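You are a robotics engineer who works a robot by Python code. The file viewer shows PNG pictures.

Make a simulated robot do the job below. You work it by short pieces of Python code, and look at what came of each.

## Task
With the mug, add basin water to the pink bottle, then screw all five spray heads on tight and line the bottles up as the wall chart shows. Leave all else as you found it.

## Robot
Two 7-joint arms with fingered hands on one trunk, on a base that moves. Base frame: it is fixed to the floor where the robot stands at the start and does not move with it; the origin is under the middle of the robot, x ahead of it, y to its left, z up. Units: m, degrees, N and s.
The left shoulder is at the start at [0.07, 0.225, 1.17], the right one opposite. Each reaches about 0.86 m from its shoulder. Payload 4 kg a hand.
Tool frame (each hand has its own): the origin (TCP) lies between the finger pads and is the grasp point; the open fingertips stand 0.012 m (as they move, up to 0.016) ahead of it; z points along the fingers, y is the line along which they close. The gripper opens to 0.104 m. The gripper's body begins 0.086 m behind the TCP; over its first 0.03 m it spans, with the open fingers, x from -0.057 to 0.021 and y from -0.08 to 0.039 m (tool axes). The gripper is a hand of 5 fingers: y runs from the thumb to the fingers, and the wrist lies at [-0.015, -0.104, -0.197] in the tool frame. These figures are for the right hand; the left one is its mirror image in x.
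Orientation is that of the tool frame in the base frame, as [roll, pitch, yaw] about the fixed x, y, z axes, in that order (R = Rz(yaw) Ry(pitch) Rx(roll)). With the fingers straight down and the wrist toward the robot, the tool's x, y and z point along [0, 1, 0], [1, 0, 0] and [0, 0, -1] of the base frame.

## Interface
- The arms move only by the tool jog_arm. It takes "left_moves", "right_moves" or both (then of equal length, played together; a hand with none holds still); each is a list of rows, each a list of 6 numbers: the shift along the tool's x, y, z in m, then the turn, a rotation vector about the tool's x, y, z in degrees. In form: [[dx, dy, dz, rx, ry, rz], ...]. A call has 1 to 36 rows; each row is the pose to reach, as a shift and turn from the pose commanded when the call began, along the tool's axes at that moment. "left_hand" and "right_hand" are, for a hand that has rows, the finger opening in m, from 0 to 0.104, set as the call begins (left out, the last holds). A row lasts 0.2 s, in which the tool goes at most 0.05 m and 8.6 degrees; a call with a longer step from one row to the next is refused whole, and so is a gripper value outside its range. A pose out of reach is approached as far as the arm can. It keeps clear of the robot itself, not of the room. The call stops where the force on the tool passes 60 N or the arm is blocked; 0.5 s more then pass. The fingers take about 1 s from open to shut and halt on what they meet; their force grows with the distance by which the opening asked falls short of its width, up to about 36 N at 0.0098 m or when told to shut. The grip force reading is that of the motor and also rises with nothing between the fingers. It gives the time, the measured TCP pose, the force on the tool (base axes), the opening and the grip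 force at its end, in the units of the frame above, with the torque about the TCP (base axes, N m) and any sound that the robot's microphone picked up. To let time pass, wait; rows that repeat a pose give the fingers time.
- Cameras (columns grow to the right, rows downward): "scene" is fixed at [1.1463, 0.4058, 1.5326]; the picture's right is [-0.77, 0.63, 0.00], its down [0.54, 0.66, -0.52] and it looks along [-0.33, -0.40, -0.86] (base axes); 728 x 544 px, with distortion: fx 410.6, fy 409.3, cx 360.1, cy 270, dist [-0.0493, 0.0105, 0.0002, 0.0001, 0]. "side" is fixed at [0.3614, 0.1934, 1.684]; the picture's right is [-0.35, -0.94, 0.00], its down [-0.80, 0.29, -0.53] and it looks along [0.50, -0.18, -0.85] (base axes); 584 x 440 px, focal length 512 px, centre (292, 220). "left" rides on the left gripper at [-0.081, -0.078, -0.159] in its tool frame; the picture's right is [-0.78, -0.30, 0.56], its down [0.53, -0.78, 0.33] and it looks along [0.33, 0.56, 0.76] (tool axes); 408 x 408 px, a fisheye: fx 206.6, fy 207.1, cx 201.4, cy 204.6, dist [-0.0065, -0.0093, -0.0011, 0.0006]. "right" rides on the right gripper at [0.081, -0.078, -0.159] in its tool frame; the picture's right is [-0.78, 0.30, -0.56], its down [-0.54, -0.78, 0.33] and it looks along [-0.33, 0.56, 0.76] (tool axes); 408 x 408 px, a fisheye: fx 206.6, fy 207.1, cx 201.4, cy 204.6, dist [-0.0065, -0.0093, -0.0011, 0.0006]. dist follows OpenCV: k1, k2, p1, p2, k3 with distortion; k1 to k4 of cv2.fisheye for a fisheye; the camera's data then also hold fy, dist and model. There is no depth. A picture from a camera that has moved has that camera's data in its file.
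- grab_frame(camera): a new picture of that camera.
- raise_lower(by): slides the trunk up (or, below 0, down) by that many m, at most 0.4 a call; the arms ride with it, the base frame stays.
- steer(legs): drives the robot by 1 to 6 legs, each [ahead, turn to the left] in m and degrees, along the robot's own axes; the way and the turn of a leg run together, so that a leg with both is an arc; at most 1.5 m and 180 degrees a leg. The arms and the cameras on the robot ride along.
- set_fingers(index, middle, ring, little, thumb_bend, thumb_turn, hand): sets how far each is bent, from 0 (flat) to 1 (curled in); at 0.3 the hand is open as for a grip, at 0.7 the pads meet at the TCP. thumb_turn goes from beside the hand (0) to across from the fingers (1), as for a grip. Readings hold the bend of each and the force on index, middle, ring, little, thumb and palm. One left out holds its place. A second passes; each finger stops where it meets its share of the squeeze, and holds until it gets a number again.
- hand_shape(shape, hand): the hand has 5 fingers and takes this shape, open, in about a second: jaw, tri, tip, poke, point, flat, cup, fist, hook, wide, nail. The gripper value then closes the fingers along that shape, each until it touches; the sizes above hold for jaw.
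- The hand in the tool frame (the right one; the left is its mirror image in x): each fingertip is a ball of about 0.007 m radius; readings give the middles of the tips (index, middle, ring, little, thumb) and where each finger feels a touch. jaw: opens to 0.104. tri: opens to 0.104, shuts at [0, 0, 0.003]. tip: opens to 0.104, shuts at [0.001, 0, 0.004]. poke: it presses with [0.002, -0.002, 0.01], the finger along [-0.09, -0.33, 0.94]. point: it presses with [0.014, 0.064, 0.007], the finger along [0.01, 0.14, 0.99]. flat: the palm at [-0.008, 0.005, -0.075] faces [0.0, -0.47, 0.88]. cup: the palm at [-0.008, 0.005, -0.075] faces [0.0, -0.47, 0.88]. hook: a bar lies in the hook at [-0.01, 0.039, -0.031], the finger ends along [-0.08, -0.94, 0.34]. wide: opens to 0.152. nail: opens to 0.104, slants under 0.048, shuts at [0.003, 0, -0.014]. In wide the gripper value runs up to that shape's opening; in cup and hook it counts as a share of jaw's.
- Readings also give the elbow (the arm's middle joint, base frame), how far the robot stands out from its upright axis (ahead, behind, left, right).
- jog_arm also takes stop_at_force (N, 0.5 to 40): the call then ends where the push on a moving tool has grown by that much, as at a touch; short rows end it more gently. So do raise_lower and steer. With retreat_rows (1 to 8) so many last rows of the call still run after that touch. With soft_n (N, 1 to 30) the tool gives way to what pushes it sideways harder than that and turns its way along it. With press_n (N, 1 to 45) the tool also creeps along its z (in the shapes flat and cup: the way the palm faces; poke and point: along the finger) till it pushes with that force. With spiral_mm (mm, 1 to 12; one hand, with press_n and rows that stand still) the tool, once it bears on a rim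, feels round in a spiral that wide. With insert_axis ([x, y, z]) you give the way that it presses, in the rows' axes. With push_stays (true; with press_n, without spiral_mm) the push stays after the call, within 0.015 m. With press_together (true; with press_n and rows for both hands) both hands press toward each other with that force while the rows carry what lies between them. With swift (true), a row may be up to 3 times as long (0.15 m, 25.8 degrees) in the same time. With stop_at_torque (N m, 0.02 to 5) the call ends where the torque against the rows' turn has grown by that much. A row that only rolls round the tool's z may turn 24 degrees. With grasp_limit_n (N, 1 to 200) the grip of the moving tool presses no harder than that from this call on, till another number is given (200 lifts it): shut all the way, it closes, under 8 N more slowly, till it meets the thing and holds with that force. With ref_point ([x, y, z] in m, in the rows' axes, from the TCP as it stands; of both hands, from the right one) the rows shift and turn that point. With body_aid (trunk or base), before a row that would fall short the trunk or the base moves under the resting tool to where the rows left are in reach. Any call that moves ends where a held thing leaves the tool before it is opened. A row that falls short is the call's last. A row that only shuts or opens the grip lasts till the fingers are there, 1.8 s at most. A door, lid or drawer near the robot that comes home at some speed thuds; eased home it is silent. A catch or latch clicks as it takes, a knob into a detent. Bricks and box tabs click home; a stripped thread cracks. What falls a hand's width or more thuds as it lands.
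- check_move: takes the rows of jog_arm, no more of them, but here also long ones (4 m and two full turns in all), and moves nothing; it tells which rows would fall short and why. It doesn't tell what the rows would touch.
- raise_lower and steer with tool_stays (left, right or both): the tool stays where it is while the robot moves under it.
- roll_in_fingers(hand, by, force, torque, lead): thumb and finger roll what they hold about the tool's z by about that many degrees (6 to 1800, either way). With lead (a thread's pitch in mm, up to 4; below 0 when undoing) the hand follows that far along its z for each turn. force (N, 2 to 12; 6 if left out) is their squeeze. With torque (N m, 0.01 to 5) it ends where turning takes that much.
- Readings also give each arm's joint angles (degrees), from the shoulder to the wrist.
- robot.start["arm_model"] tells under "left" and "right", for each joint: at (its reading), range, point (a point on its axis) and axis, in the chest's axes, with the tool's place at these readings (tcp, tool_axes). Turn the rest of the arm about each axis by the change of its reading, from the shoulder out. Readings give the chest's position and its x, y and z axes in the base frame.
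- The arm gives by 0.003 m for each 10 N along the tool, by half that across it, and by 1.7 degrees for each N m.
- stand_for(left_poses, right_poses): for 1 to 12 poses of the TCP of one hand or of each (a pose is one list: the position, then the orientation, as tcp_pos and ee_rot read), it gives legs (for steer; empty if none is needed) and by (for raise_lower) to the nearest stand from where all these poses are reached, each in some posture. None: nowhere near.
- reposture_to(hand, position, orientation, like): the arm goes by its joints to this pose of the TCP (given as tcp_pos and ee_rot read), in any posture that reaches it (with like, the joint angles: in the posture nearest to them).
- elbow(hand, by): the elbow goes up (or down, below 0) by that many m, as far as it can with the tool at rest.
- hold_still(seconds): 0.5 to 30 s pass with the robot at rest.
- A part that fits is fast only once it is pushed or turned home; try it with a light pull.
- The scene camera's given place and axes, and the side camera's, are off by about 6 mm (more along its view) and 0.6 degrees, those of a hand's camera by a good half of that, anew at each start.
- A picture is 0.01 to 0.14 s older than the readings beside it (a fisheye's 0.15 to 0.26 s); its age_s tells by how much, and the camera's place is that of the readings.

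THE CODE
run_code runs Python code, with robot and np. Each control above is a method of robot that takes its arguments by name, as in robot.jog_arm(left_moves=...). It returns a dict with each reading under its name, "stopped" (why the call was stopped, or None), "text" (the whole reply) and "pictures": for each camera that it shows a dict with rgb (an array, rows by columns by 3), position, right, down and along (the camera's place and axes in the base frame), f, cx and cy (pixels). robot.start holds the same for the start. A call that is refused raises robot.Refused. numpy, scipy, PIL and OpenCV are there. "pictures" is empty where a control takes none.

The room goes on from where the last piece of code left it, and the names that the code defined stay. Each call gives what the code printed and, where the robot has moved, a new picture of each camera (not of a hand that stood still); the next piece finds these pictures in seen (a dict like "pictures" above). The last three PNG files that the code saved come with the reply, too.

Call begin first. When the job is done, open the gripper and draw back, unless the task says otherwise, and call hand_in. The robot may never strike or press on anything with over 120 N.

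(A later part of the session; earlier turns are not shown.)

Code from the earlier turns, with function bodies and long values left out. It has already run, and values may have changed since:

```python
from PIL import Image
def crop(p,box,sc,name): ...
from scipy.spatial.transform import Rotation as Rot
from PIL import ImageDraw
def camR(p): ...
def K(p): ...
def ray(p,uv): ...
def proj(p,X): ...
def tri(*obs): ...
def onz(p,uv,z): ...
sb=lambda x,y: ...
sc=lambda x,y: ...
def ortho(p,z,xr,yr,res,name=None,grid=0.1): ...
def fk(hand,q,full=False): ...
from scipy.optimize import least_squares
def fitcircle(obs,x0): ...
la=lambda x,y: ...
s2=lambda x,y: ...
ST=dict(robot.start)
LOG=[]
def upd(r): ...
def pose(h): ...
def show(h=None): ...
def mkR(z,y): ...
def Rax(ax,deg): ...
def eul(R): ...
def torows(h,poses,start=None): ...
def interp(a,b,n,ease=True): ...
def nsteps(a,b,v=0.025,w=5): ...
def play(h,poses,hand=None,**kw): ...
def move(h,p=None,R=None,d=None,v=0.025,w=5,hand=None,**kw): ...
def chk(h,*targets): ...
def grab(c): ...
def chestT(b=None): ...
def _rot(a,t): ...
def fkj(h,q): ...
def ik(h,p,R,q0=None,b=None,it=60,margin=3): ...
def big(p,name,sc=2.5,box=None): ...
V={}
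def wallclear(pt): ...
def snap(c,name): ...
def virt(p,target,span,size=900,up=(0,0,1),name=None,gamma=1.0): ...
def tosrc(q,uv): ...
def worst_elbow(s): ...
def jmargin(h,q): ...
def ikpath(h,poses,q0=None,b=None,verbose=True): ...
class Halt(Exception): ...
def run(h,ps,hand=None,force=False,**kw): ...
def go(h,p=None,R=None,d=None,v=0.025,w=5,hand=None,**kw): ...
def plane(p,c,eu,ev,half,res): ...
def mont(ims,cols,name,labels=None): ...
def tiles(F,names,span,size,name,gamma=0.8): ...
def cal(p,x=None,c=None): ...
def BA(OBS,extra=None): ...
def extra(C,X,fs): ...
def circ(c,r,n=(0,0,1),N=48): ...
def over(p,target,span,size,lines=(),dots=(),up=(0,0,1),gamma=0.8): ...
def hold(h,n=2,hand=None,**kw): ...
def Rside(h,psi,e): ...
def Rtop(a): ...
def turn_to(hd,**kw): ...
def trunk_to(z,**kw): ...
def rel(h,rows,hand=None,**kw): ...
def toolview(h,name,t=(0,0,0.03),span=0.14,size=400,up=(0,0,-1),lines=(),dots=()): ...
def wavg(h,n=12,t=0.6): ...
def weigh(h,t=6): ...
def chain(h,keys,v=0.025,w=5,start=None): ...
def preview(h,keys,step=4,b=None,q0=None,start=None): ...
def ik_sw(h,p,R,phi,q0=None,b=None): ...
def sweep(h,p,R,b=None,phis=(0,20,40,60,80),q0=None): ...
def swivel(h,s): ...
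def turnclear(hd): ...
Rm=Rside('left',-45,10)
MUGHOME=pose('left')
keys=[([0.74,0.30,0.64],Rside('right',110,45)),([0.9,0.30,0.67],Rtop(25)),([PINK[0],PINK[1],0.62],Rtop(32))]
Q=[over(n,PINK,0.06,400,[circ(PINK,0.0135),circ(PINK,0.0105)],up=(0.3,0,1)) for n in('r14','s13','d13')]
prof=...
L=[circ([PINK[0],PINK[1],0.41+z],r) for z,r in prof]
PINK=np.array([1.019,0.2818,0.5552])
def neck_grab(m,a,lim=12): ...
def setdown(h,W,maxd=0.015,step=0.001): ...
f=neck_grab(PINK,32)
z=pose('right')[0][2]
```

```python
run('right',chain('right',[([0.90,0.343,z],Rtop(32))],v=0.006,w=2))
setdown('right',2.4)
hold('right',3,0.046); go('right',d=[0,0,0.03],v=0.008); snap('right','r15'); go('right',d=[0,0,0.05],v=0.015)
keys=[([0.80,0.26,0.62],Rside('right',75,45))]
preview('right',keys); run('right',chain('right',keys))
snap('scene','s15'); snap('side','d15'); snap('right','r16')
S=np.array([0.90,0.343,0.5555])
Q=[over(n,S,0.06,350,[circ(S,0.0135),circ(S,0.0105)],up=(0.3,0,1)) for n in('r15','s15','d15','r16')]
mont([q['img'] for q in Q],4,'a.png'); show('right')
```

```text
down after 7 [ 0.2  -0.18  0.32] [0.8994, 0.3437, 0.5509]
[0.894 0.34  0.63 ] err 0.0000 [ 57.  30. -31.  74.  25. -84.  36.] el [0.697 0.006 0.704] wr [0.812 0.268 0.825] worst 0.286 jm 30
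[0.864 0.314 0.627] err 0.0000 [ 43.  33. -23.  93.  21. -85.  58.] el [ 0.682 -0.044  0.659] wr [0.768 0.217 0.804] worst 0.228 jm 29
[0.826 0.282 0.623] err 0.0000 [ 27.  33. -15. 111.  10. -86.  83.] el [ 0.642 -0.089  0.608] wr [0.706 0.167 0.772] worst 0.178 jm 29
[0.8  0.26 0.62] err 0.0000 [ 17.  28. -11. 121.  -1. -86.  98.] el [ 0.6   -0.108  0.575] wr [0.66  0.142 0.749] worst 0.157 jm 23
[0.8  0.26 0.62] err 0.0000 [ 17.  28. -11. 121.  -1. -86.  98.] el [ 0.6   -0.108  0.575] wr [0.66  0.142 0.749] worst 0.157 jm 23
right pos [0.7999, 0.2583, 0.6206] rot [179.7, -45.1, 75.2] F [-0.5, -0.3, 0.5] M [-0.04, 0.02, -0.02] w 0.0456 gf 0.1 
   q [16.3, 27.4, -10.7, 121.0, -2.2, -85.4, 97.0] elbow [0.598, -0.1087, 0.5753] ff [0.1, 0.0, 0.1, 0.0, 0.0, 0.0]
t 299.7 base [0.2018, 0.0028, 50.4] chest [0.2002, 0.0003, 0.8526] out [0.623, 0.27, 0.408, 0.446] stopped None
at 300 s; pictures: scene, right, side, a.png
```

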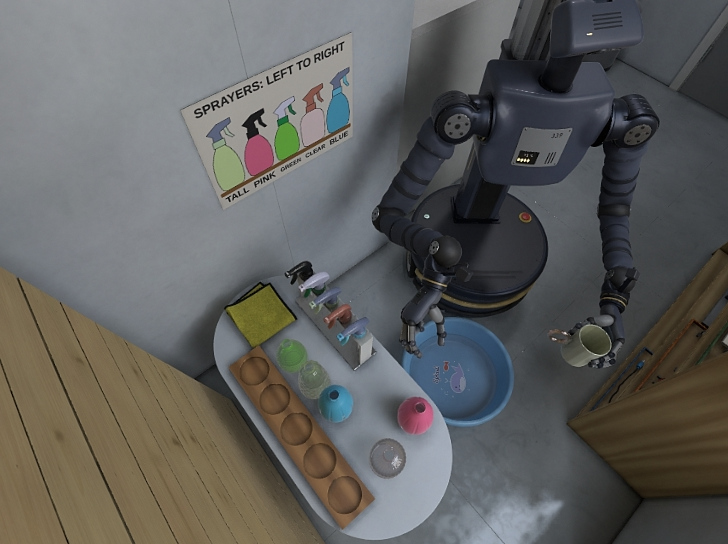

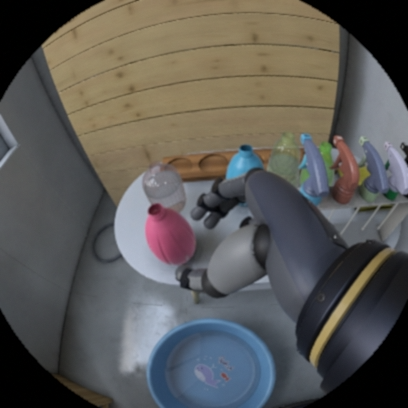

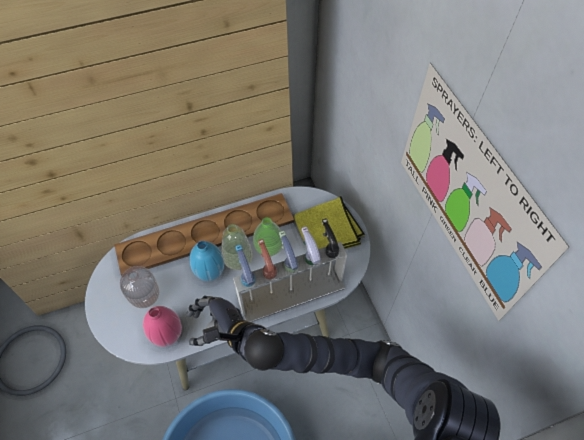

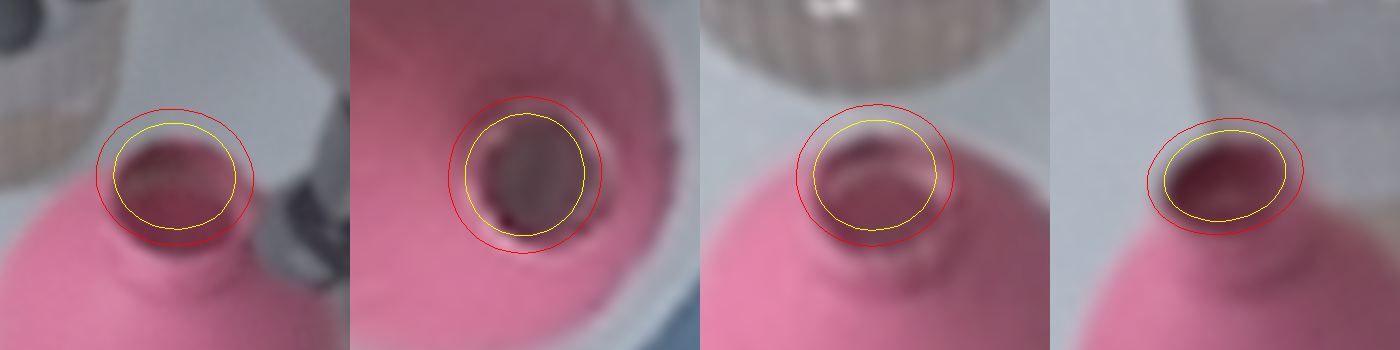

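```python
S,e=tri((Q[0],(178,195)),(Q[1],(190,180)),(Q[2],(178,192)),(Q[3],(175,184))); print(S,e)
upd(robot.hand_shape(shape='jaw',hand='right'))
Rb=Rside('right',58,25); cb=np.array([S[0],S[1],0.468]); fwb=np.array([Rb[0,2],Rb[1,2],0]); fwb/=np.linalg.norm(fwb)
pre=cb-0.10*Rb[:,2]
go('right',pre+[-0.01,0,0.085],Rside('right',62,35)); trunk_to(0.78)
keys=[(pre,Rb)]
preview('right',keys+[(cb+0.007*fwb,Rb)]); run('right',chain('right',keys,v=0.012)); show('right')
L=[circ([S[0],S[1],0.41+z],r) for z,r in prof]
snap('right','r17'); snap('scene','s17'); snap('side','d17')
pp,RR=pose('right'); T=[pp+RR@np.array(t) for t in ST['right_fingertips']]
mont([over(n,cb,0.25,500,L,T,up=(0.3,0,1))['img'] for n in('r17','d17','s17')],3,'a.png')
```

```text
[0.8973 0.3423 0.555 ] [0.0011, 0.0003, 0.0003, 0.001]
[0.844 0.266 0.519] err 0.0000 [ 13.  21. -11. 111. -21. -72. 115.] el [ 0.56  -0.097  0.481] wr [0.668 0.164 0.61 ] worst 0.174 jm 32
[0.869 0.296 0.495] err 0.0000 [ 15.  17. -12. 100. -32. -61. 126.] el [ 0.549 -0.072  0.476] wr [0.682 0.195 0.564] worst 0.204 jm 39
[0.901 0.348 0.468] err 0.0000 [ 24.  13. -14.  82. -36. -54. 131.] el [ 0.564 -0.021  0.491] wr [0.714 0.247 0.538] worst 0.261 jm 35
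right pos [0.8475, 0.265, 0.5096] rot [179.6, -64.9, 58.5] F [-0.8, 0.4, -0.2] M [0.04, -0.05, 0.02] w 0.1017 gf 0.3 
   q [9.3, 18.3, -10.2, 109.1, -30.1, -64.3, 123.6] elbow [0.5384, -0.1011, 0.4696] ff [0.0, 0.1, 0.1, 0.0, 0.0, 0.1]
t 304.5 base [0.2017, 0.0028, 50.4] chest [0.1988, 0.0007, 0.7781] out [0.642, 0.27, 0.408, 0.408] stopped None
at 304 s; pictures: scene, right, left, side, a.png
```

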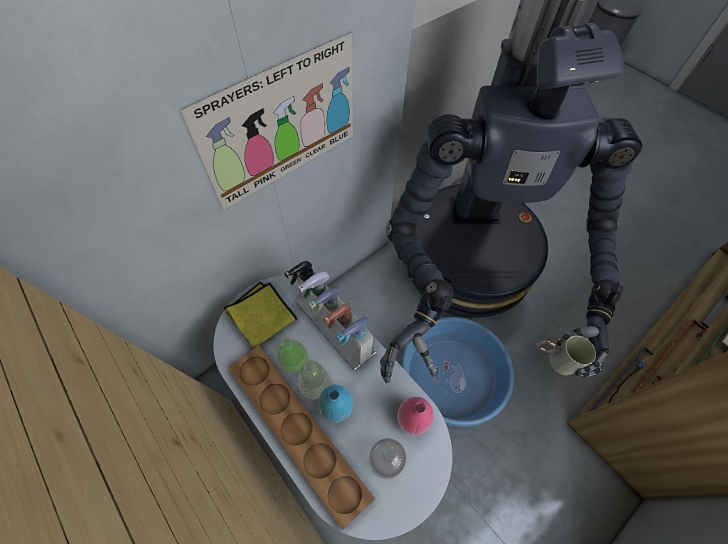

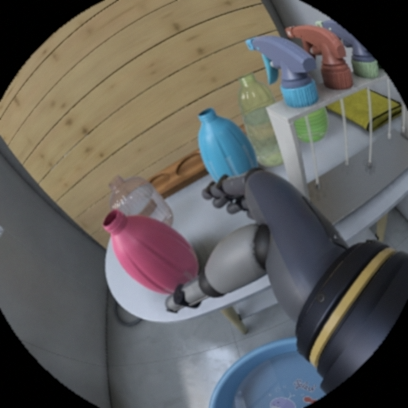

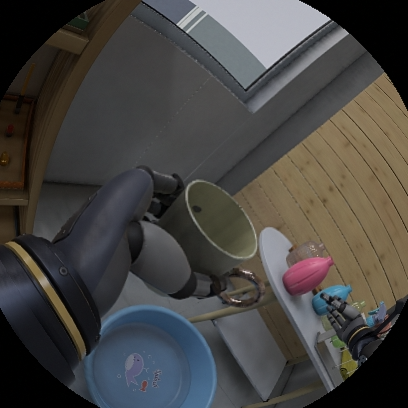

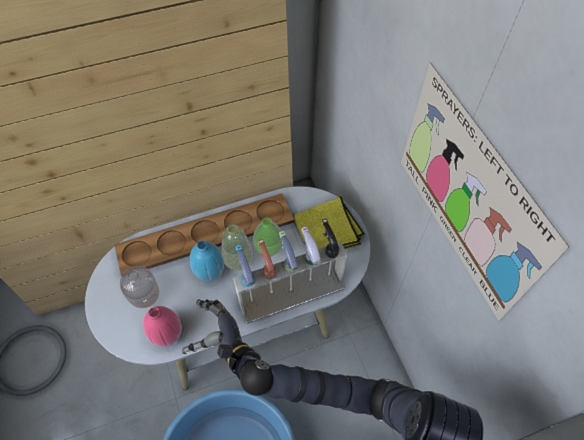

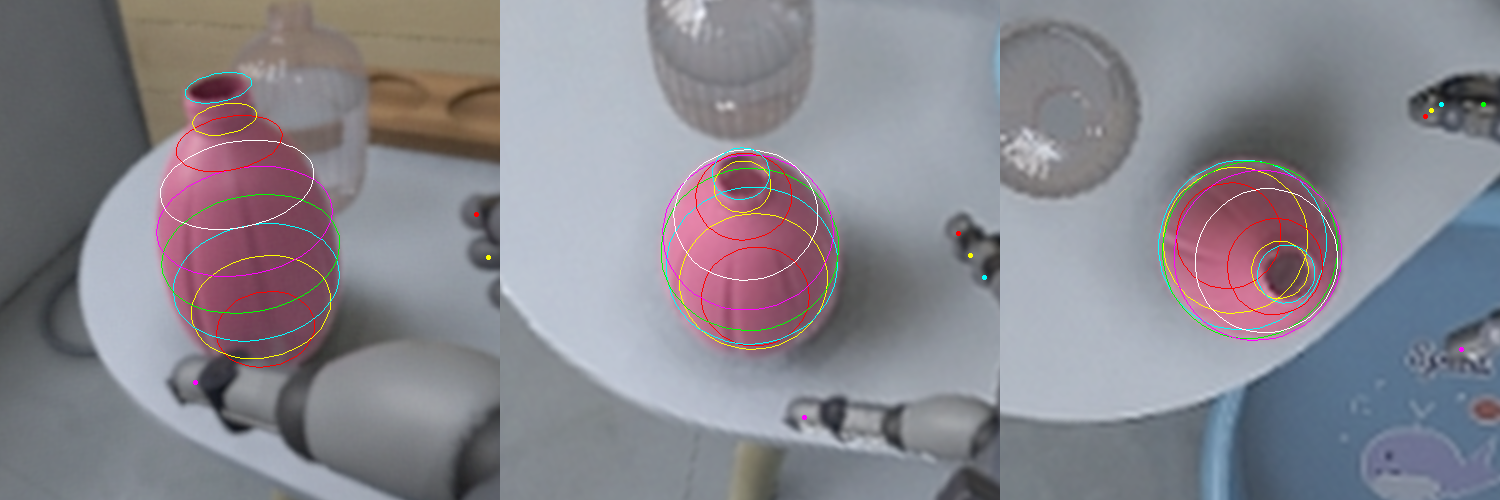

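```python
go('right',cb-0.045*Rb[:,2],Rb,v=0.008,hand=0.104)
r=go('right',cb+0.007*fwb,Rb,v=0.005,stop_at_force=2.0); show('right')
if not r['stopped']:
    ims=[toolview('right','tmp',(0.02,0,-0.01),0.22,450,(1,0,0))['img']]
    hold('right',5,0.0,grasp_limit_n=5); r=hold('right',3,0.0,grasp_limit_n=15); show('right'); print(ST['right_fingertips'],r.get('right_touch'))
    BHOME=pose('right')
    ims.append(toolview('right','tmp',(0.02,0,-0.01),0.22,450,(1,0,0))['img'])
    go('right',d=[0,0,0.008],v=0.0015); print(weigh('right',8)); show('right'); print(LOG[-1].get('right_touch'))
    ims.append(toolview('right','tmp',(0.02,0,-0.01),0.22,450,(1,0,0))['img']); mont(ims,3,'a.png')
```

```text
right pos [0.9016, 0.3494, 0.4702] rot [179.6, -64.9, 58.5] F [-0.2, 0.4, -0.3] M [0.02, -0.03, 0.03] w 0.1017 gf 0.1 
   q [23.9, 12.6, -13.5, 82.0, -36.3, -53.7, 130.5] elbow [0.5631, -0.0188, 0.4904] ff [0.0, 0.0, 0.0, 0.0, 0.6, 0.0]
t 309.1 base [0.2017, 0.0028, 50.4] chest [0.1987, 0.0007, 0.778] out [0.741, 0.27, 0.408, 0.395] stopped None
right pos [0.9016, 0.3492, 0.4706] rot [-179.6, -65.1, 57.7] F [-0.4, 0.2, 2.7] M [-0.07, -0.07, 0.0] w 0.0823 gf 14.9 
   q [23.9, 12.5, -13.4, 82.0, -36.2, -53.7, 130.5] elbow [0.5631, -0.0188, 0.4904] ff [8.9, 5.1, 3.2, 0.1, 17.7, 0.1]
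t 311.8 base [0.2017, 0.0028, 50.4] chest [0.1985, 0.0007, 0.778] out [0.742, 0.27, 0.408, 0.391] stopped None
[[0.0053, 0.0417, 0.0037], [-0.0107, 0.0441, 0.0039], [-0.0278, 0.0449, -0.0001], [-0.0422, 0.041, -0.012], [-0.0002, -0.0532, 0.0022]] [[0.006, 0.0371, 0.0033], [-0.0117, 0.0394, 0.003], [-0.0273, 0.0402, -0.0008], None, [0.0013, -0.0411, -0.029]]
[-0.05 -0.02 -2.4 ]
right pos [0.9013, 0.3494, 0.4766] rot [-179.4, -65.0, 57.4] F [-0.2, 0.4, -2.7] M [0.02, -0.02, -0.01] w 0.0823 gf 15.0 
   q [24.2, 12.6, -13.2, 82.8, -35.4, -54.3, 129.5] elbow [0.5671, -0.0173, 0.4895] ff [7.9, 4.1, 3.0, 0.1, 15.1, 0.0]
t 321.5 base [0.2017, 0.0028, 50.4] chest [0.199, 0.0008, 0.778] out [0.742, 0.27, 0.408, 0.391] stopped None
[[0.0042, 0.0355, 0.0037], [-0.0122, 0.0375, 0.0033], [-0.0283, 0.0385, -0.0006], None, [0.001, -0.0414, -0.03]]
at 321 s; pictures: scene, right, side, a.png
```

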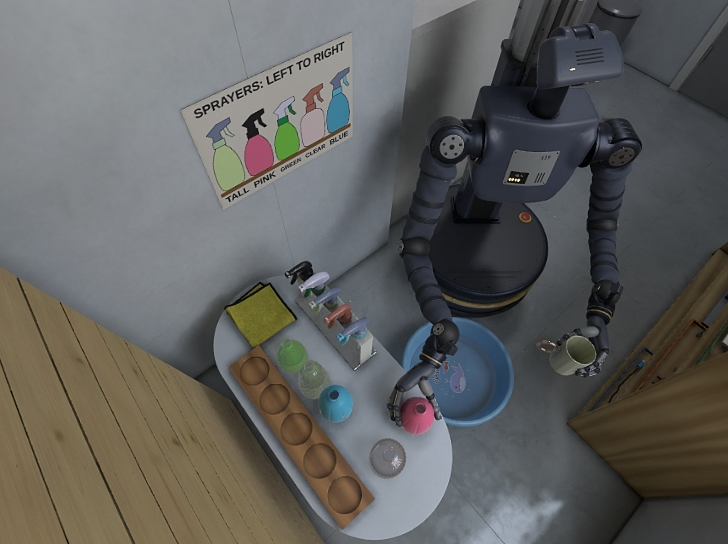

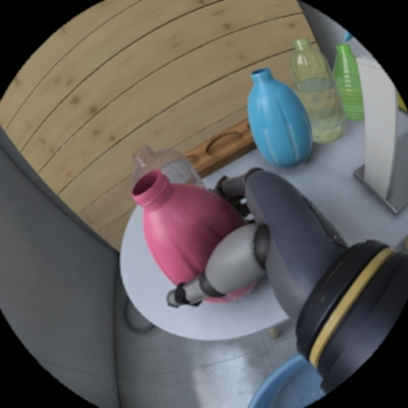

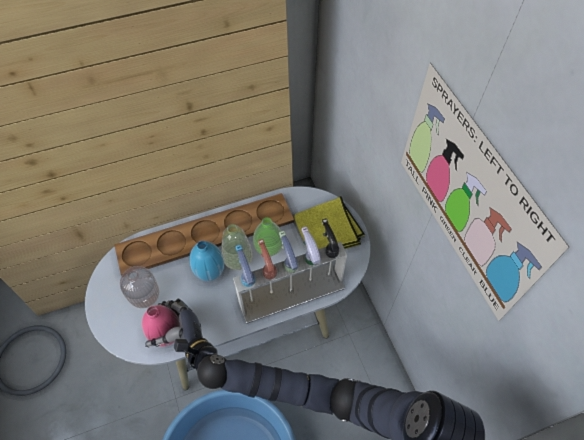

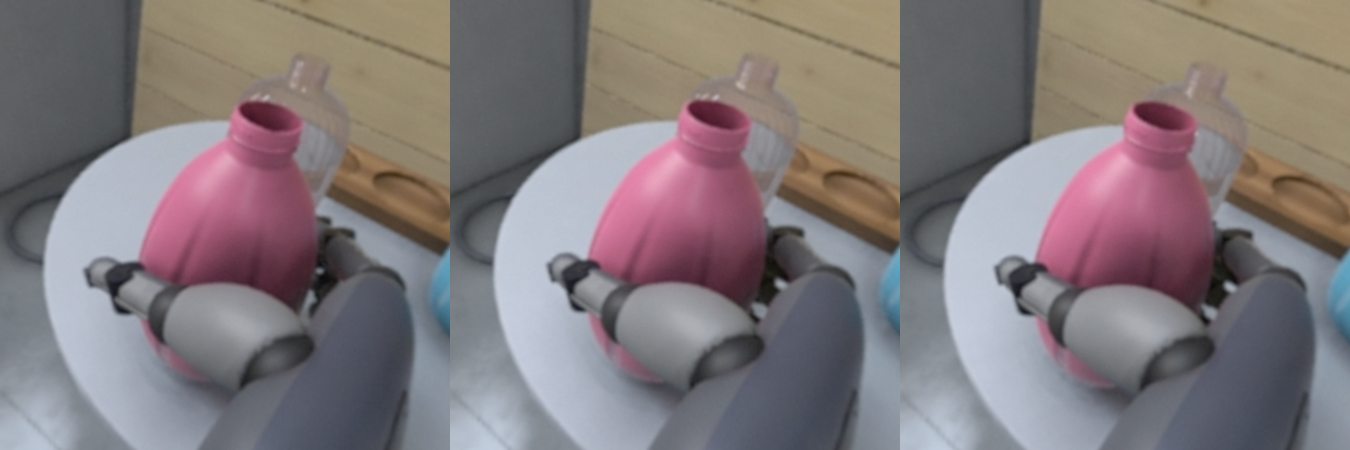

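```python
def bestsw(h,p,R,b,phis=(5,20,35,50),q0=None):
    out=[]; q0=q0 or [20,10,-20,90,0,-50,70]
    for ph in phis:
        s=ik_sw(h,p,R,ph,q0,b); q0=s['q']; out.append('sw%d q%s jm%d wall%.2f'%(ph,np.round(s['q']).astype(int).tolist(),s['jm'],wallclear(s['elbow'])) if s['err']<0.002 else 'X')
    return '\n      '.join(out)
for hd in(25,40):
  for tz in(0.78,):
    b=(0.2,0,hd,tz); print('heading',hd,tz)
    for psi in(80,100): print('  R',psi,bestsw('right',[0.63,0.24,0.32],Rside('right',psi,25),b,(5,25,45)))
    for psi in(-70,-90):
        for e in(60,100): print('  L',psi,e,bestsw('left',[0.63,0.29,0.44],Rside('left',psi,e),b,(10,35,60)))
  print('  scoop',bestsw('left',[0.61,0.30,0.06],Rside('left',-75,85),(0.2,0,hd,0.66),(10,35,60)))
```

```text
heading 25 0.78
  R 80 sw5 q[-3, 7, -40, 89, -58, -27, 141] jm29 wall0.12
      sw25 q[7, 16, -57, 89, -56, -39, 155] jm16 wall0.10
      sw45 q[20, 21, -76, 89, -51, -51, 168] jm4 wall0.10
  R 100 sw5 q[-4, 5, -26, 88, 40, -15, 35] jm28 wall0.13
      sw25 q[4, 16, -41, 88, -6, -11, 96] jm39 wall0.09
      sw45 q[15, 25, -61, 88, -45, -18, 151] jm20 wall0.07
  L -70 60 sw10 q[10, 7, -10, 112, 28, -78, 22] jm30 wall0.36
      sw35 q[17, 26, -27, 112, 36, -67, 41] jm31 wall0.26
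      sw60 q[32, 42, -50, 112, 39, -54, 60] jm31 wall0.17
  L -70 100 sw10 q[18, 1, -30, 111, -14, -95, 17] jm19 wall0.38
      sw35 q[30, 16, -47, 111, 2, -97, 39] jm17 wall0.28
      sw60 q[48, 27, -68, 111, 18, -94, 59] jm21 wall0.21
  L -90 60 sw10 q[17, 8, -6, 102, 44, -85, 2] jm29 wall0.34
      sw35 q[22, 26, -24, 102, 56, -70, 15] jm41 wall0.25
      sw60 q[36, 41, -48, 102, 66, -52, 26] jm41 wall0.17
  L -90 100 sw10 q[16, 3, -24, 113, 1, -90, -2] jm25 wall0.37
      sw35 q[28, 20, -41, 113, 13, -87, 19] jm27 wall0.27
      sw60 q[45, 32, -64, 113, 24, -80, 39] jm30 wall0.19
  scoop sw10 q[5, 5, -21, 76, 4, -42, 12] jm27 wall0.39
      sw35 q[13, 18, -43, 76, 5, -41, 36] jm40 wall0.31
      sw60 q[26, 26, -68, 76, 6, -39, 61] jm49 wall0.25
heading 40 0.78
  R 80 sw5 q[-14, 10, -27, 98, -63, -29, 147] jm24 wall0.11
      sw25 q[-5, 22, -43, 98, -61, -43, 160] jm12 wall0.10
      sw45 q[7, 31, -62, 98, -55, -56, 170] jm1 wall0.10
  R 100 sw5 q[-15, 6, -10, 97, 43, -14, 31] jm28 wall0.13
      sw25 q[-11, 19, -24, 97, -17, -10, 105] jm42 wall0.09
      sw45 q[-2, 32, -42, 97, -53, -20, 156] jm16 wall0.07
  L -70 60 sw10 q[21, 0, -25, 99, 29, -75, 21] jm23 wall0.36
      sw35 q[31, 16, -44, 99, 38, -64, 38] jm38 wall0.27
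      sw60 q[47, 26, -67, 99, 45, -51, 56] jm45 wall0.20
  L -70 100 sw10 q[25, -9, -41, 97, -12, -90, 17] jm13 wall0.40
      sw35 q[38, 3, -57, 97, 4, -91, 36] jm23 wall0.31
      sw60 q[55, 10, -76, 97, 20, -87, 55] jm27 wall0.24
  L -90 60 sw10 q[28, -1, -22, 88, 44, -81, -1] jm22 wall0.34
      sw35 q[36, 14, -41, 88, 59, -67, 10] jm36 wall0.26
      sw60 q[51, 24, -65, 88, 72, -51, 19] jm46 wall0.20
  L -90 100 sw10 q[24, -6, -37, 100, 2, -85, -4] jm16 wall0.38
      sw35 q[37, 7, -54, 100, 15, -82, 16] jm29 wall0.29
      sw60 q[54, 15, -74, 100, 27, -75, 34] jm38 wall0.22
  scoop sw10 q[16, -3, -35, 62, 6, -39, 10] jm20 wall0.40
      sw35 q[25, 6, -57, 62, 11, -37, 31] jm28 wall0.33
      sw60 q[36, 10, -81, 62, 14, -34, 54] jm33 wall0.28
at 321 s; pictures: none, as the robot has not moved
```

```python
b=(0.2,0,40,0.78)
for psi in(85,95): print('  R',psi,bestsw('right',[0.665,0.31,0.35],Rside('right',psi,25),b,(5,25,45)))
for psi in(-80,):
    for e in(60,100): print('  L',psi,e,bestsw('left',[0.66,0.36,0.47],Rside('left',psi,e),b,(10,35,60)))
print('park'); 
for pk,ps in(([0.74,0.12,0.50],60),([0.73,0.10,0.50],70),([0.72,0.16,0.56],75)): print(bestsw('right',pk,Rside('right',ps,25),(0.2,0,40,0.78),(0,15,30)))
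```

```text
R 85 sw5 q[-3, 5, -24, 93, -42, -26, 123] jm28 wall0.18
      sw25 q[4, 17, -40, 93, -47, -37, 144] jm27 wall0.15
      sw45 q[16, 26, -58, 93, -45, -47, 159] jm12 wall0.15
  R 95 sw5 q[-4, 4, -17, 93, -3, -18, 81] jm27 wall0.18
      sw25 q[2, 17, -33, 93, -30, -23, 124] jm40 wall0.15
      sw45 q[13, 28, -51, 93, -41, -31, 151] jm21 wall0.14
  L -80 60 sw10 q[35, 0, -17, 82, 42, -80, 3] jm22 wall0.32
      sw35 q[42, 14, -37, 82, 57, -67, 15] jm36 wall0.24
      sw60 q[55, 24, -61, 82, 71, -52, 23] jm47 wall0.19
  L -80 100 sw10 q[33, -8, -30, 91, 0, -86, -1] jm15 wall0.36
      sw35 q[43, 6, -48, 91, 16, -84, 17] jm28 wall0.28
      sw60 q[58, 15, -69, 91, 30, -76, 34] jm37 wall0.21
park
sw0 q[-17, 0, -1, 132, -27, -49, 100] jm12 wall0.14
      sw15 q[-16, 14, -8, 132, -31, -56, 116] jm12 wall0.09
      sw30 q[-13, 27, -16, 132, -33, -63, 129] jm12 wall0.05
sw0 q[-21, -4, 12, 134, 4, -43, 71] jm9 wall0.16
      sw15 q[-23, 9, 5, 134, -7, -44, 92] jm9 wall0.09
      sw30 q[-23, 22, -2, 134, -16, -46, 111] jm9 wall0.03
sw0 q[-9, 0, 2, 138, -3, -59, 77] jm5 wall0.17
      sw15 q[-9, 13, -5, 138, -7, -60, 94] jm5 wall0.12
      sw30 q[-7, 27, -12, 138, -11, -62, 110] jm5 wall0.07
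at 321 s; pictures: none, as the robot has not moved
```

```python
go('right',d=[0,0,0.015],v=0.003)
turn_to(42,tool_stays='right'); show()
keys=[([0.60,0.36,0.45],Rside('left',-60,10)),([0.60,0.33,0.38],Rside('left',-75,30))]
preview('left',keys);
```

```text
left pos [0.5593, 0.4498, 0.5067] rot [179.8, 79.7, 156.0] F [1.1, 0.1, -1.0] M [0.05, 0.01, 0.01] w 0.0657 gf 15.4 
   q [3.2, 20.9, -16.1, 108.3, 38.1, -23.6, 67.7] elbow [0.0559, 0.3228, 0.4701] ff [6.9, 3.2, 2.6, 1.2, 14.9, 0.1]
right pos [0.9028, 0.3495, 0.4916] rot [-179.8, -65.1, 57.8] F [0.7, 0.2, -2.1] M [-0.01, 0.01, 0.01] w 0.082 gf 15.2 
   q [31.3, 5.5, -19.7, 75.9, -36.6, -53.2, 128.4] elbow [0.5588, -0.0128, 0.5076] ff [9.3, 4.5, 2.1, 0.0, 16.0, 0.1]
t 325.2 base [0.1977, 0.0013, 41.8] chest [0.1997, 0.0001, 0.7769] out [0.785, 0.27, 0.408, 0.315] stopped None
[0.563 0.442 0.502] err 0.0000 [  5.  24. -20. 107.  43. -21.  66.] el [0.049 0.34  0.476] wr [0.34  0.438 0.522] worst 0.120 jm 37
[0.586 0.391 0.469] err 0.0000 [ 52.  45. -89.  93.  67.  16.  77.] el [0.1   0.507 0.624] wr [0.376 0.466 0.489] worst 0.129 jm 51
[0.6   0.356 0.44 ] err 0.0000 [  67.   35. -112.   81.   49.   29.  102.] el [0.174 0.515 0.659] wr [0.416 0.48  0.469] worst 0.143 jm 35
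[0.6  0.33 0.38] err 0.0000 [  74.   26. -125.   73.   38.   27.  106.] el [0.232 0.503 0.682] wr [0.453 0.475 0.466] worst 0.157 jm 21
[0.6  0.33 0.38] err 0.0000 [  74.   26. -125.   73.   38.   27.  106.] el [0.232 0.503 0.682] wr [0.453 0.475 0.466] worst 0.157 jm 21
at 325 s; pictures: scene, right, left, side
```

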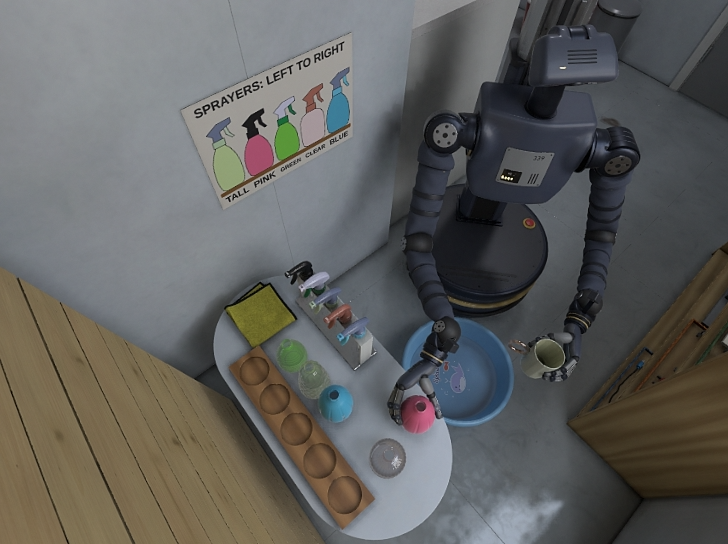

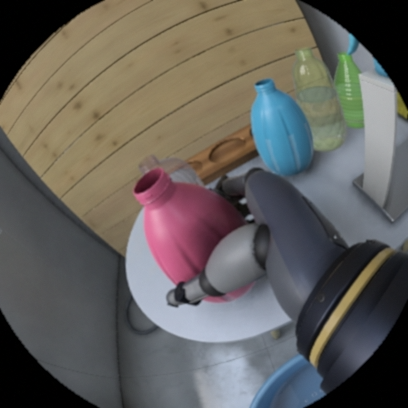

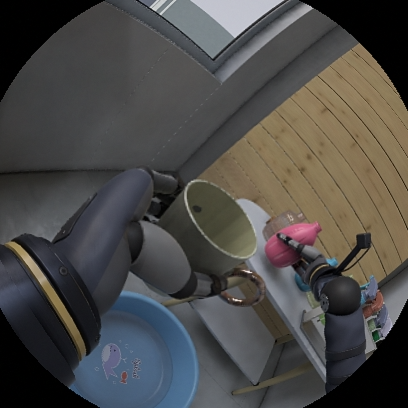

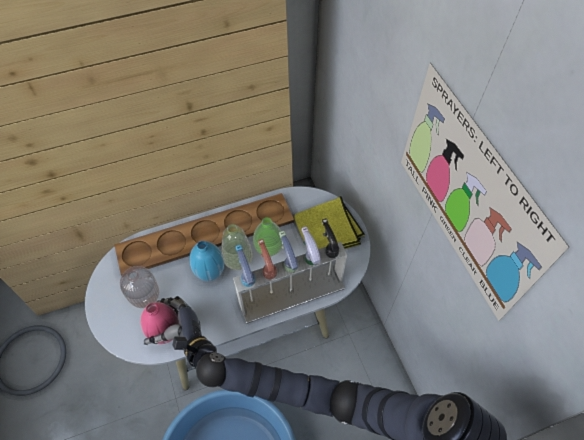

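```python
snap('left','m1'); snap('scene','m1s'); snap('right','m1r'); PM=pose('left')
keys=[([0.58,0.42,0.44],Rside('left',-35,45)),([0.60,0.34,0.33],Rside('left',-65,65))]
preview('left',keys)
cr=PM[0]+PM[1]@(MUGHOME[1].T@(np.array([0.907,0.286,0.506])-MUGHOME[0])); ax=PM[1]@MUGHOME[1].T@np.array([0,0,1.])
Q=[over(n,cr,0.11,600,[circ(cr,0.0385,ax)],up=(0.3,0,1)) for n in('m1','m1s')]
mont([q['img'] for q in Q],2,'a.png')
```

```text
[0.561 0.447 0.501] err 0.0000 [  4.  21. -17. 108.  37. -26.  67.] el [0.056 0.325 0.469] wr [0.34  0.434 0.531] worst 0.119 jm 35
[0.573 0.43  0.463] err 0.0000 [ 11.  22. -22. 108.  29. -44.  65.] el [0.08  0.352 0.477] wr [0.37  0.43  0.557] worst 0.121 jm 35
[0.582 0.413 0.431] err 0.0000 [ 17.  22. -29. 105.  25. -53.  61.] el [0.105 0.37  0.485] wr [0.401 0.419 0.563] worst 0.125 jm 38
[0.593 0.367 0.368] err 0.0000 [ 23.  22. -41.  96.  31. -50.  45.] el [0.129 0.386 0.496] wr [0.438 0.401 0.525] worst 0.143 jm 44
[0.6  0.34 0.33] err 0.0000 [ 27.  19. -49.  89.  34. -50.  36.] el [0.154 0.388 0.5  ] wr [0.464 0.384 0.502] worst 0.161 jm 42
at 325 s; pictures: a.png
```

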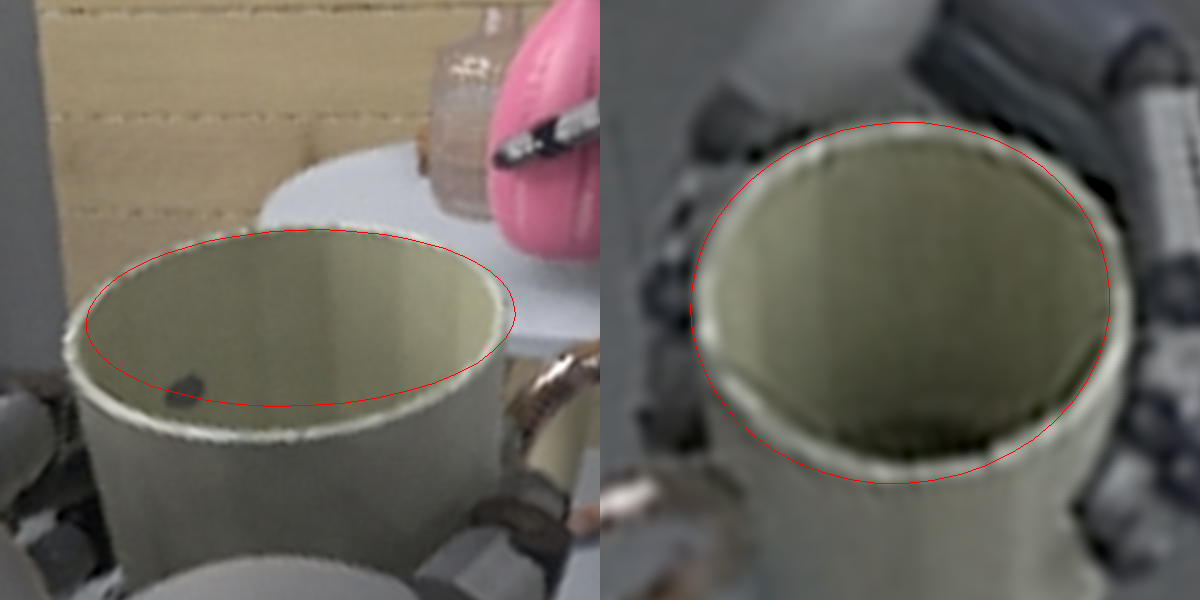

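```python
def fitring(obs,c0,n0,r=None,r0=0.0385,prior=None):
    u=np.cross(n0,[1,0,0] if abs(n0[0])<.9 else [0,1,0]);u/=np.linalg.norm(u);v=np.cross(n0,u)
    def unp(x):
        n=n0+x[3]*u+x[4]*v; return c0+x[:3],n/np.linalg.norm(n),(r or r0+x[5])
    def f(x):
        c,n,rr=unp(x); out=[]
        for q,uvs in obs:
            C=proj(q,circ(c,rr,n,240)); sc=np.linalg.norm(c-q['position'])/q['f']; w=q.get('w',1)
            A=C[:-1];B=C[1:]-C[:-1]
            for uv in uvs:
                t=np.clip(((uv-A)*B).sum(1)/(B*B).sum(1),0,1); D=uv-(A+t[:,None]*B); k=np.argmin((D**2).sum(1))
                out.append(w*sc*(D[k,0]*B[k,1]-D[k,1]*B[k,0])/np.linalg.norm(B[k])*1000)
        return np.r_[out,x[5]*(1000 if r else 1)]
    s=least_squares(f,np.zeros(6),x_scale=[.001]*3+[.02]*2+[.001],loss='soft_l1',f_scale=0.3); return unp(s.x)+(np.sqrt(np.mean(s.fun**2)),)
A1=np.array([(70,345),(120,283),(230,234),(330,226),(430,245),(503,310),(465,378),(380,421),(270,438),(150,420),(90,388)],float)
A2=np.array([(305,128),(200,165),(105,300),(130,390),(290,474),(430,445),(522,300),(490,205),(400,147)],float)
Q[1]['w']=0.3
c_,n_,r_,e_=fitring([(Q[0],A1),(Q[1],A2)],cr,ax); print(c_,n_,r_,e_)
MUGT=(PM[1].T@(c_-PM[0]),PM[1].T@n_); RIMR=r_; print(MUGT, 'tilt',np.degrees(np.arccos(n_[2])))
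def handcam(h,p=None):
    # camera in the tool frame (nominal mount + calibration)
    p=p or grab(h); q=dict(p); q['cam']=h; sgn=1 if h=='right' else -1
    q['position']=np.array([0.081*sgn,-0.078,-0.159]); q['right'],q['down'],q['along']=HCR[h].T
    return cal(q)
HCR={}
for h in('left','right'):
    Rs=[V[n]['tool'][1].T@camR(V[n]) for n in V if V[n]['cam']==h and 'tool' in V[n]]; HCR[h]=Rot.from_matrix(Rs).mean().as_matrix()
    print(h,np.mean([V[n]['tool'][1].T@(V[n]['position']-V[n]['tool'][0]) for n in V if V[n]['cam']==h and 'tool' in V[n]],0),len(Rs))
from scipy.ndimage import map_coordinates, gaussian_filter
def track_mug(p=None,name=None):
    global MUGT
    pc=handcam('left',p); c,n=MUGT
    for it in range(3):
        q=virt(pc,c,0.11,600,up=n); g=gaussian_filter(q['rgb'].astype(float).mean(2),2); C=proj(q,circ(c,RIMR,n,60)); pts=[]
        for k in range(60):
            t=C[k+1]-C[k-1 if k else 59]; nn=np.array([-t[1],t[0]])/np.linalg.norm(t); ss=np.arange(-22,23)*(1 if it==0 else .6)
            sm=lambda o:map_coordinates(g,[C[k,1]+(ss+o)*nn[1],C[k,0]+(ss+o)*nn[0]],order=1)
            rid=np.minimum(sm(0)-sm(9),sm(0)-sm(-9)); j=np.argmax(rid)
            if rid[j]>6: pts.append(C[k]+ss[j]*nn)
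        c,n,_,e=fitring([(q,np.array(pts))],c,n,r=RIMR)
    MUGT=(c,n); print('mug in hand',c,n,'n',len(pts),'rms %.2f'%e)
    im=Image.fromarray(q['rgb']); d=ImageDraw.Draw(im); d.line([tuple(x) for x in proj(q,circ(c,RIMR,n))],fill=(255,0,0))
    for x in pts: d.ellipse([x[0]-1,x[1]-1,x[0]+1,x[1]+1],fill=(0,0,255))
    return np.array(im)
ims=[track_mug(V['m1']),track_mug(V['l12']),track_mug()]
mont(ims,3,'a.png')
```

```text
[0.5519 0.4554 0.5439] [-0.0725  0.0326  0.9968] 0.03884190739909079 0.24943461520385177
(array([-0.035 ,  0.0022, -0.0155]), array([-0.9666,  0.0012, -0.2565])) tilt 4.560536149905044
left [-0.0821 -0.0782 -0.1585] 9
right [ 0.0817 -0.0782 -0.159 ] 19
mug in hand [-0.0345  0.0022 -0.016 ] [-0.9632  0.0073 -0.2688] n 49 rms 0.25
mug in hand [-0.035   0.0017 -0.0143] [-0.9775  0.0026 -0.2111] n 52 rms 0.19
mug in hand [-0.0345  0.0021 -0.0161] [-0.9631  0.0073 -0.269 ] n 50 rms 0.24
at 325 s; pictures: a.png
```

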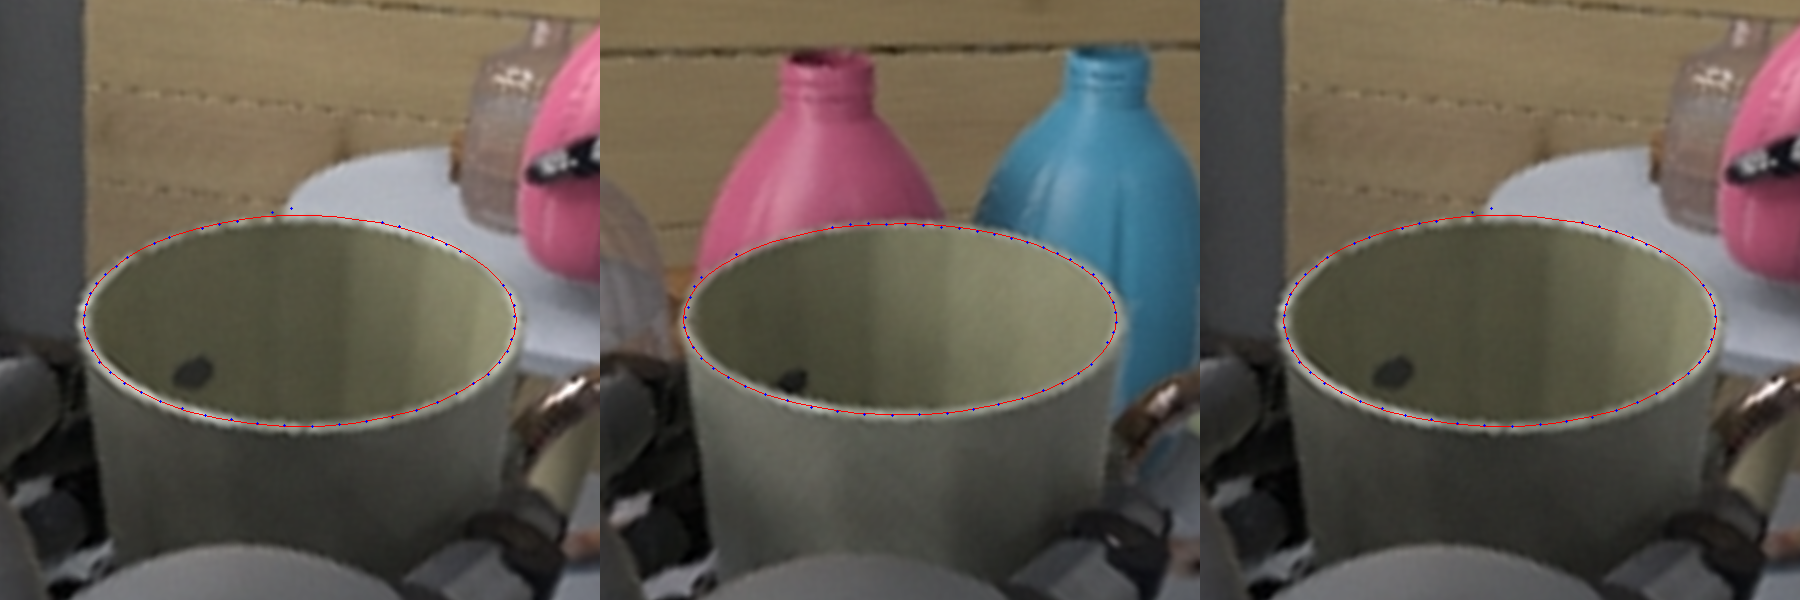

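```python
def mugframe():
    c,n=MUGT; f=np.array([0,0,1.])-n*n[2]; f/=np.linalg.norm(f); return c,n,f
def mugpose(lip,psi,th):
    c,n,f=mugframe(); A=np.stack([f,np.cross(n,f),n],1); R=Rax('z',psi)@Rax('y',th)@A.T
    return np.array(lip,float)-R@(c+RIMR*f),R
def mugnow():
    c,n,f=mugframe(); p,R=pose('left'); a=R@n; dn=np.array([0,0,-1.])+a*a[2]; dn/=max(np.linalg.norm(dn),1e-9)
    return p+R@c+RIMR*dn, np.degrees(np.arccos(a[2]))
run('left',chain('left',keys,v=0.02))
trunk_to(0.66,tool_stays='right'); show()
keys=[mugpose([0.60,0.27,0.17],-70,65)]
preview('left',keys+[mugpose([0.60,0.27,0.05],-70,65)]); run('left',chain('left',keys,v=0.015)); print(mugnow())
snap('left','b1'); snap('scene','b1s')
im=track_mug(V['b1'])
BC=np.array([0.60,0.30])
L=[circ([*BC,0.139],0.193),circ([*BC,0.065],0.155),circ([*BC,0.008],0.14)]
mont([over(n,[*BC,0.06],0.5,600,L,up=(1,0,0.3))['img'] for n in('b1','b1s','l1','r13','l6','r11')],3,'a.png')
```

```text
left pos [0.5995, 0.3403, 0.2131] rot [180.0, 25.1, 115.2] F [-0.6, 0.7, 0.3] M [-0.03, -0.03, 0.02] w 0.0657 gf 15.0 
   q [26.7, 19.3, -48.5, 88.9, 33.6, -49.8, 35.7] elbow [0.1524, 0.3868, 0.3851] ff [7.1, 3.3, 2.3, 1.2, 14.8, 0.0]
right pos [0.903, 0.35, 0.4921] rot [-179.5, -65.1, 57.6] F [-0.1, 0.5, -2.7] M [0.0, -0.03, -0.03] w 0.0821 gf 14.8 
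   q [38.8, 5.6, -18.1, 86.5, -27.6, -66.7, 115.0] elbow [0.5845, 0.0083, 0.415] ff [8.3, 3.9, 2.1, 0.0, 14.2, 0.0]
t 331.3 base [0.1977, 0.0013, 41.8] chest [0.2, 0.0001, 0.6608] out [0.786, 0.27, 0.398, 0.314] stopped None
[0.596 0.335 0.207] err 0.0000 [ 26.  19. -50.  90.  30. -51.  36.] el [0.154 0.385 0.383] wr [0.464 0.372 0.384] worst 0.164 jm 41
[0.582 0.314 0.166] err 0.0000 [ 25.  16. -56.  88.  16. -54.  37.] el [0.16  0.367 0.374] wr [0.467 0.324 0.358] worst 0.185 jm 38
[0.582 0.314 0.064] err 0.0000 [ 23.  10. -58.  67.  14. -36.  35.] el [0.177 0.338 0.364] wr [0.467 0.324 0.256] worst 0.233 jm 33
[0.582 0.314 0.064] err 0.0000 [ 23.  10. -58.  67.  14. -36.  35.] el [0.177 0.338 0.364] wr [0.467 0.324 0.256] worst 0.233 jm 33
(array([0.6001, 0.2701, 0.1687]), np.float64(65.19739179318098))
mug in hand [-0.0376 -0.0011 -0.0204] [-0.9465  0.0029 -0.3227] n 29 rms 0.31
at 333 s; pictures: scene, left, side, a.png
```

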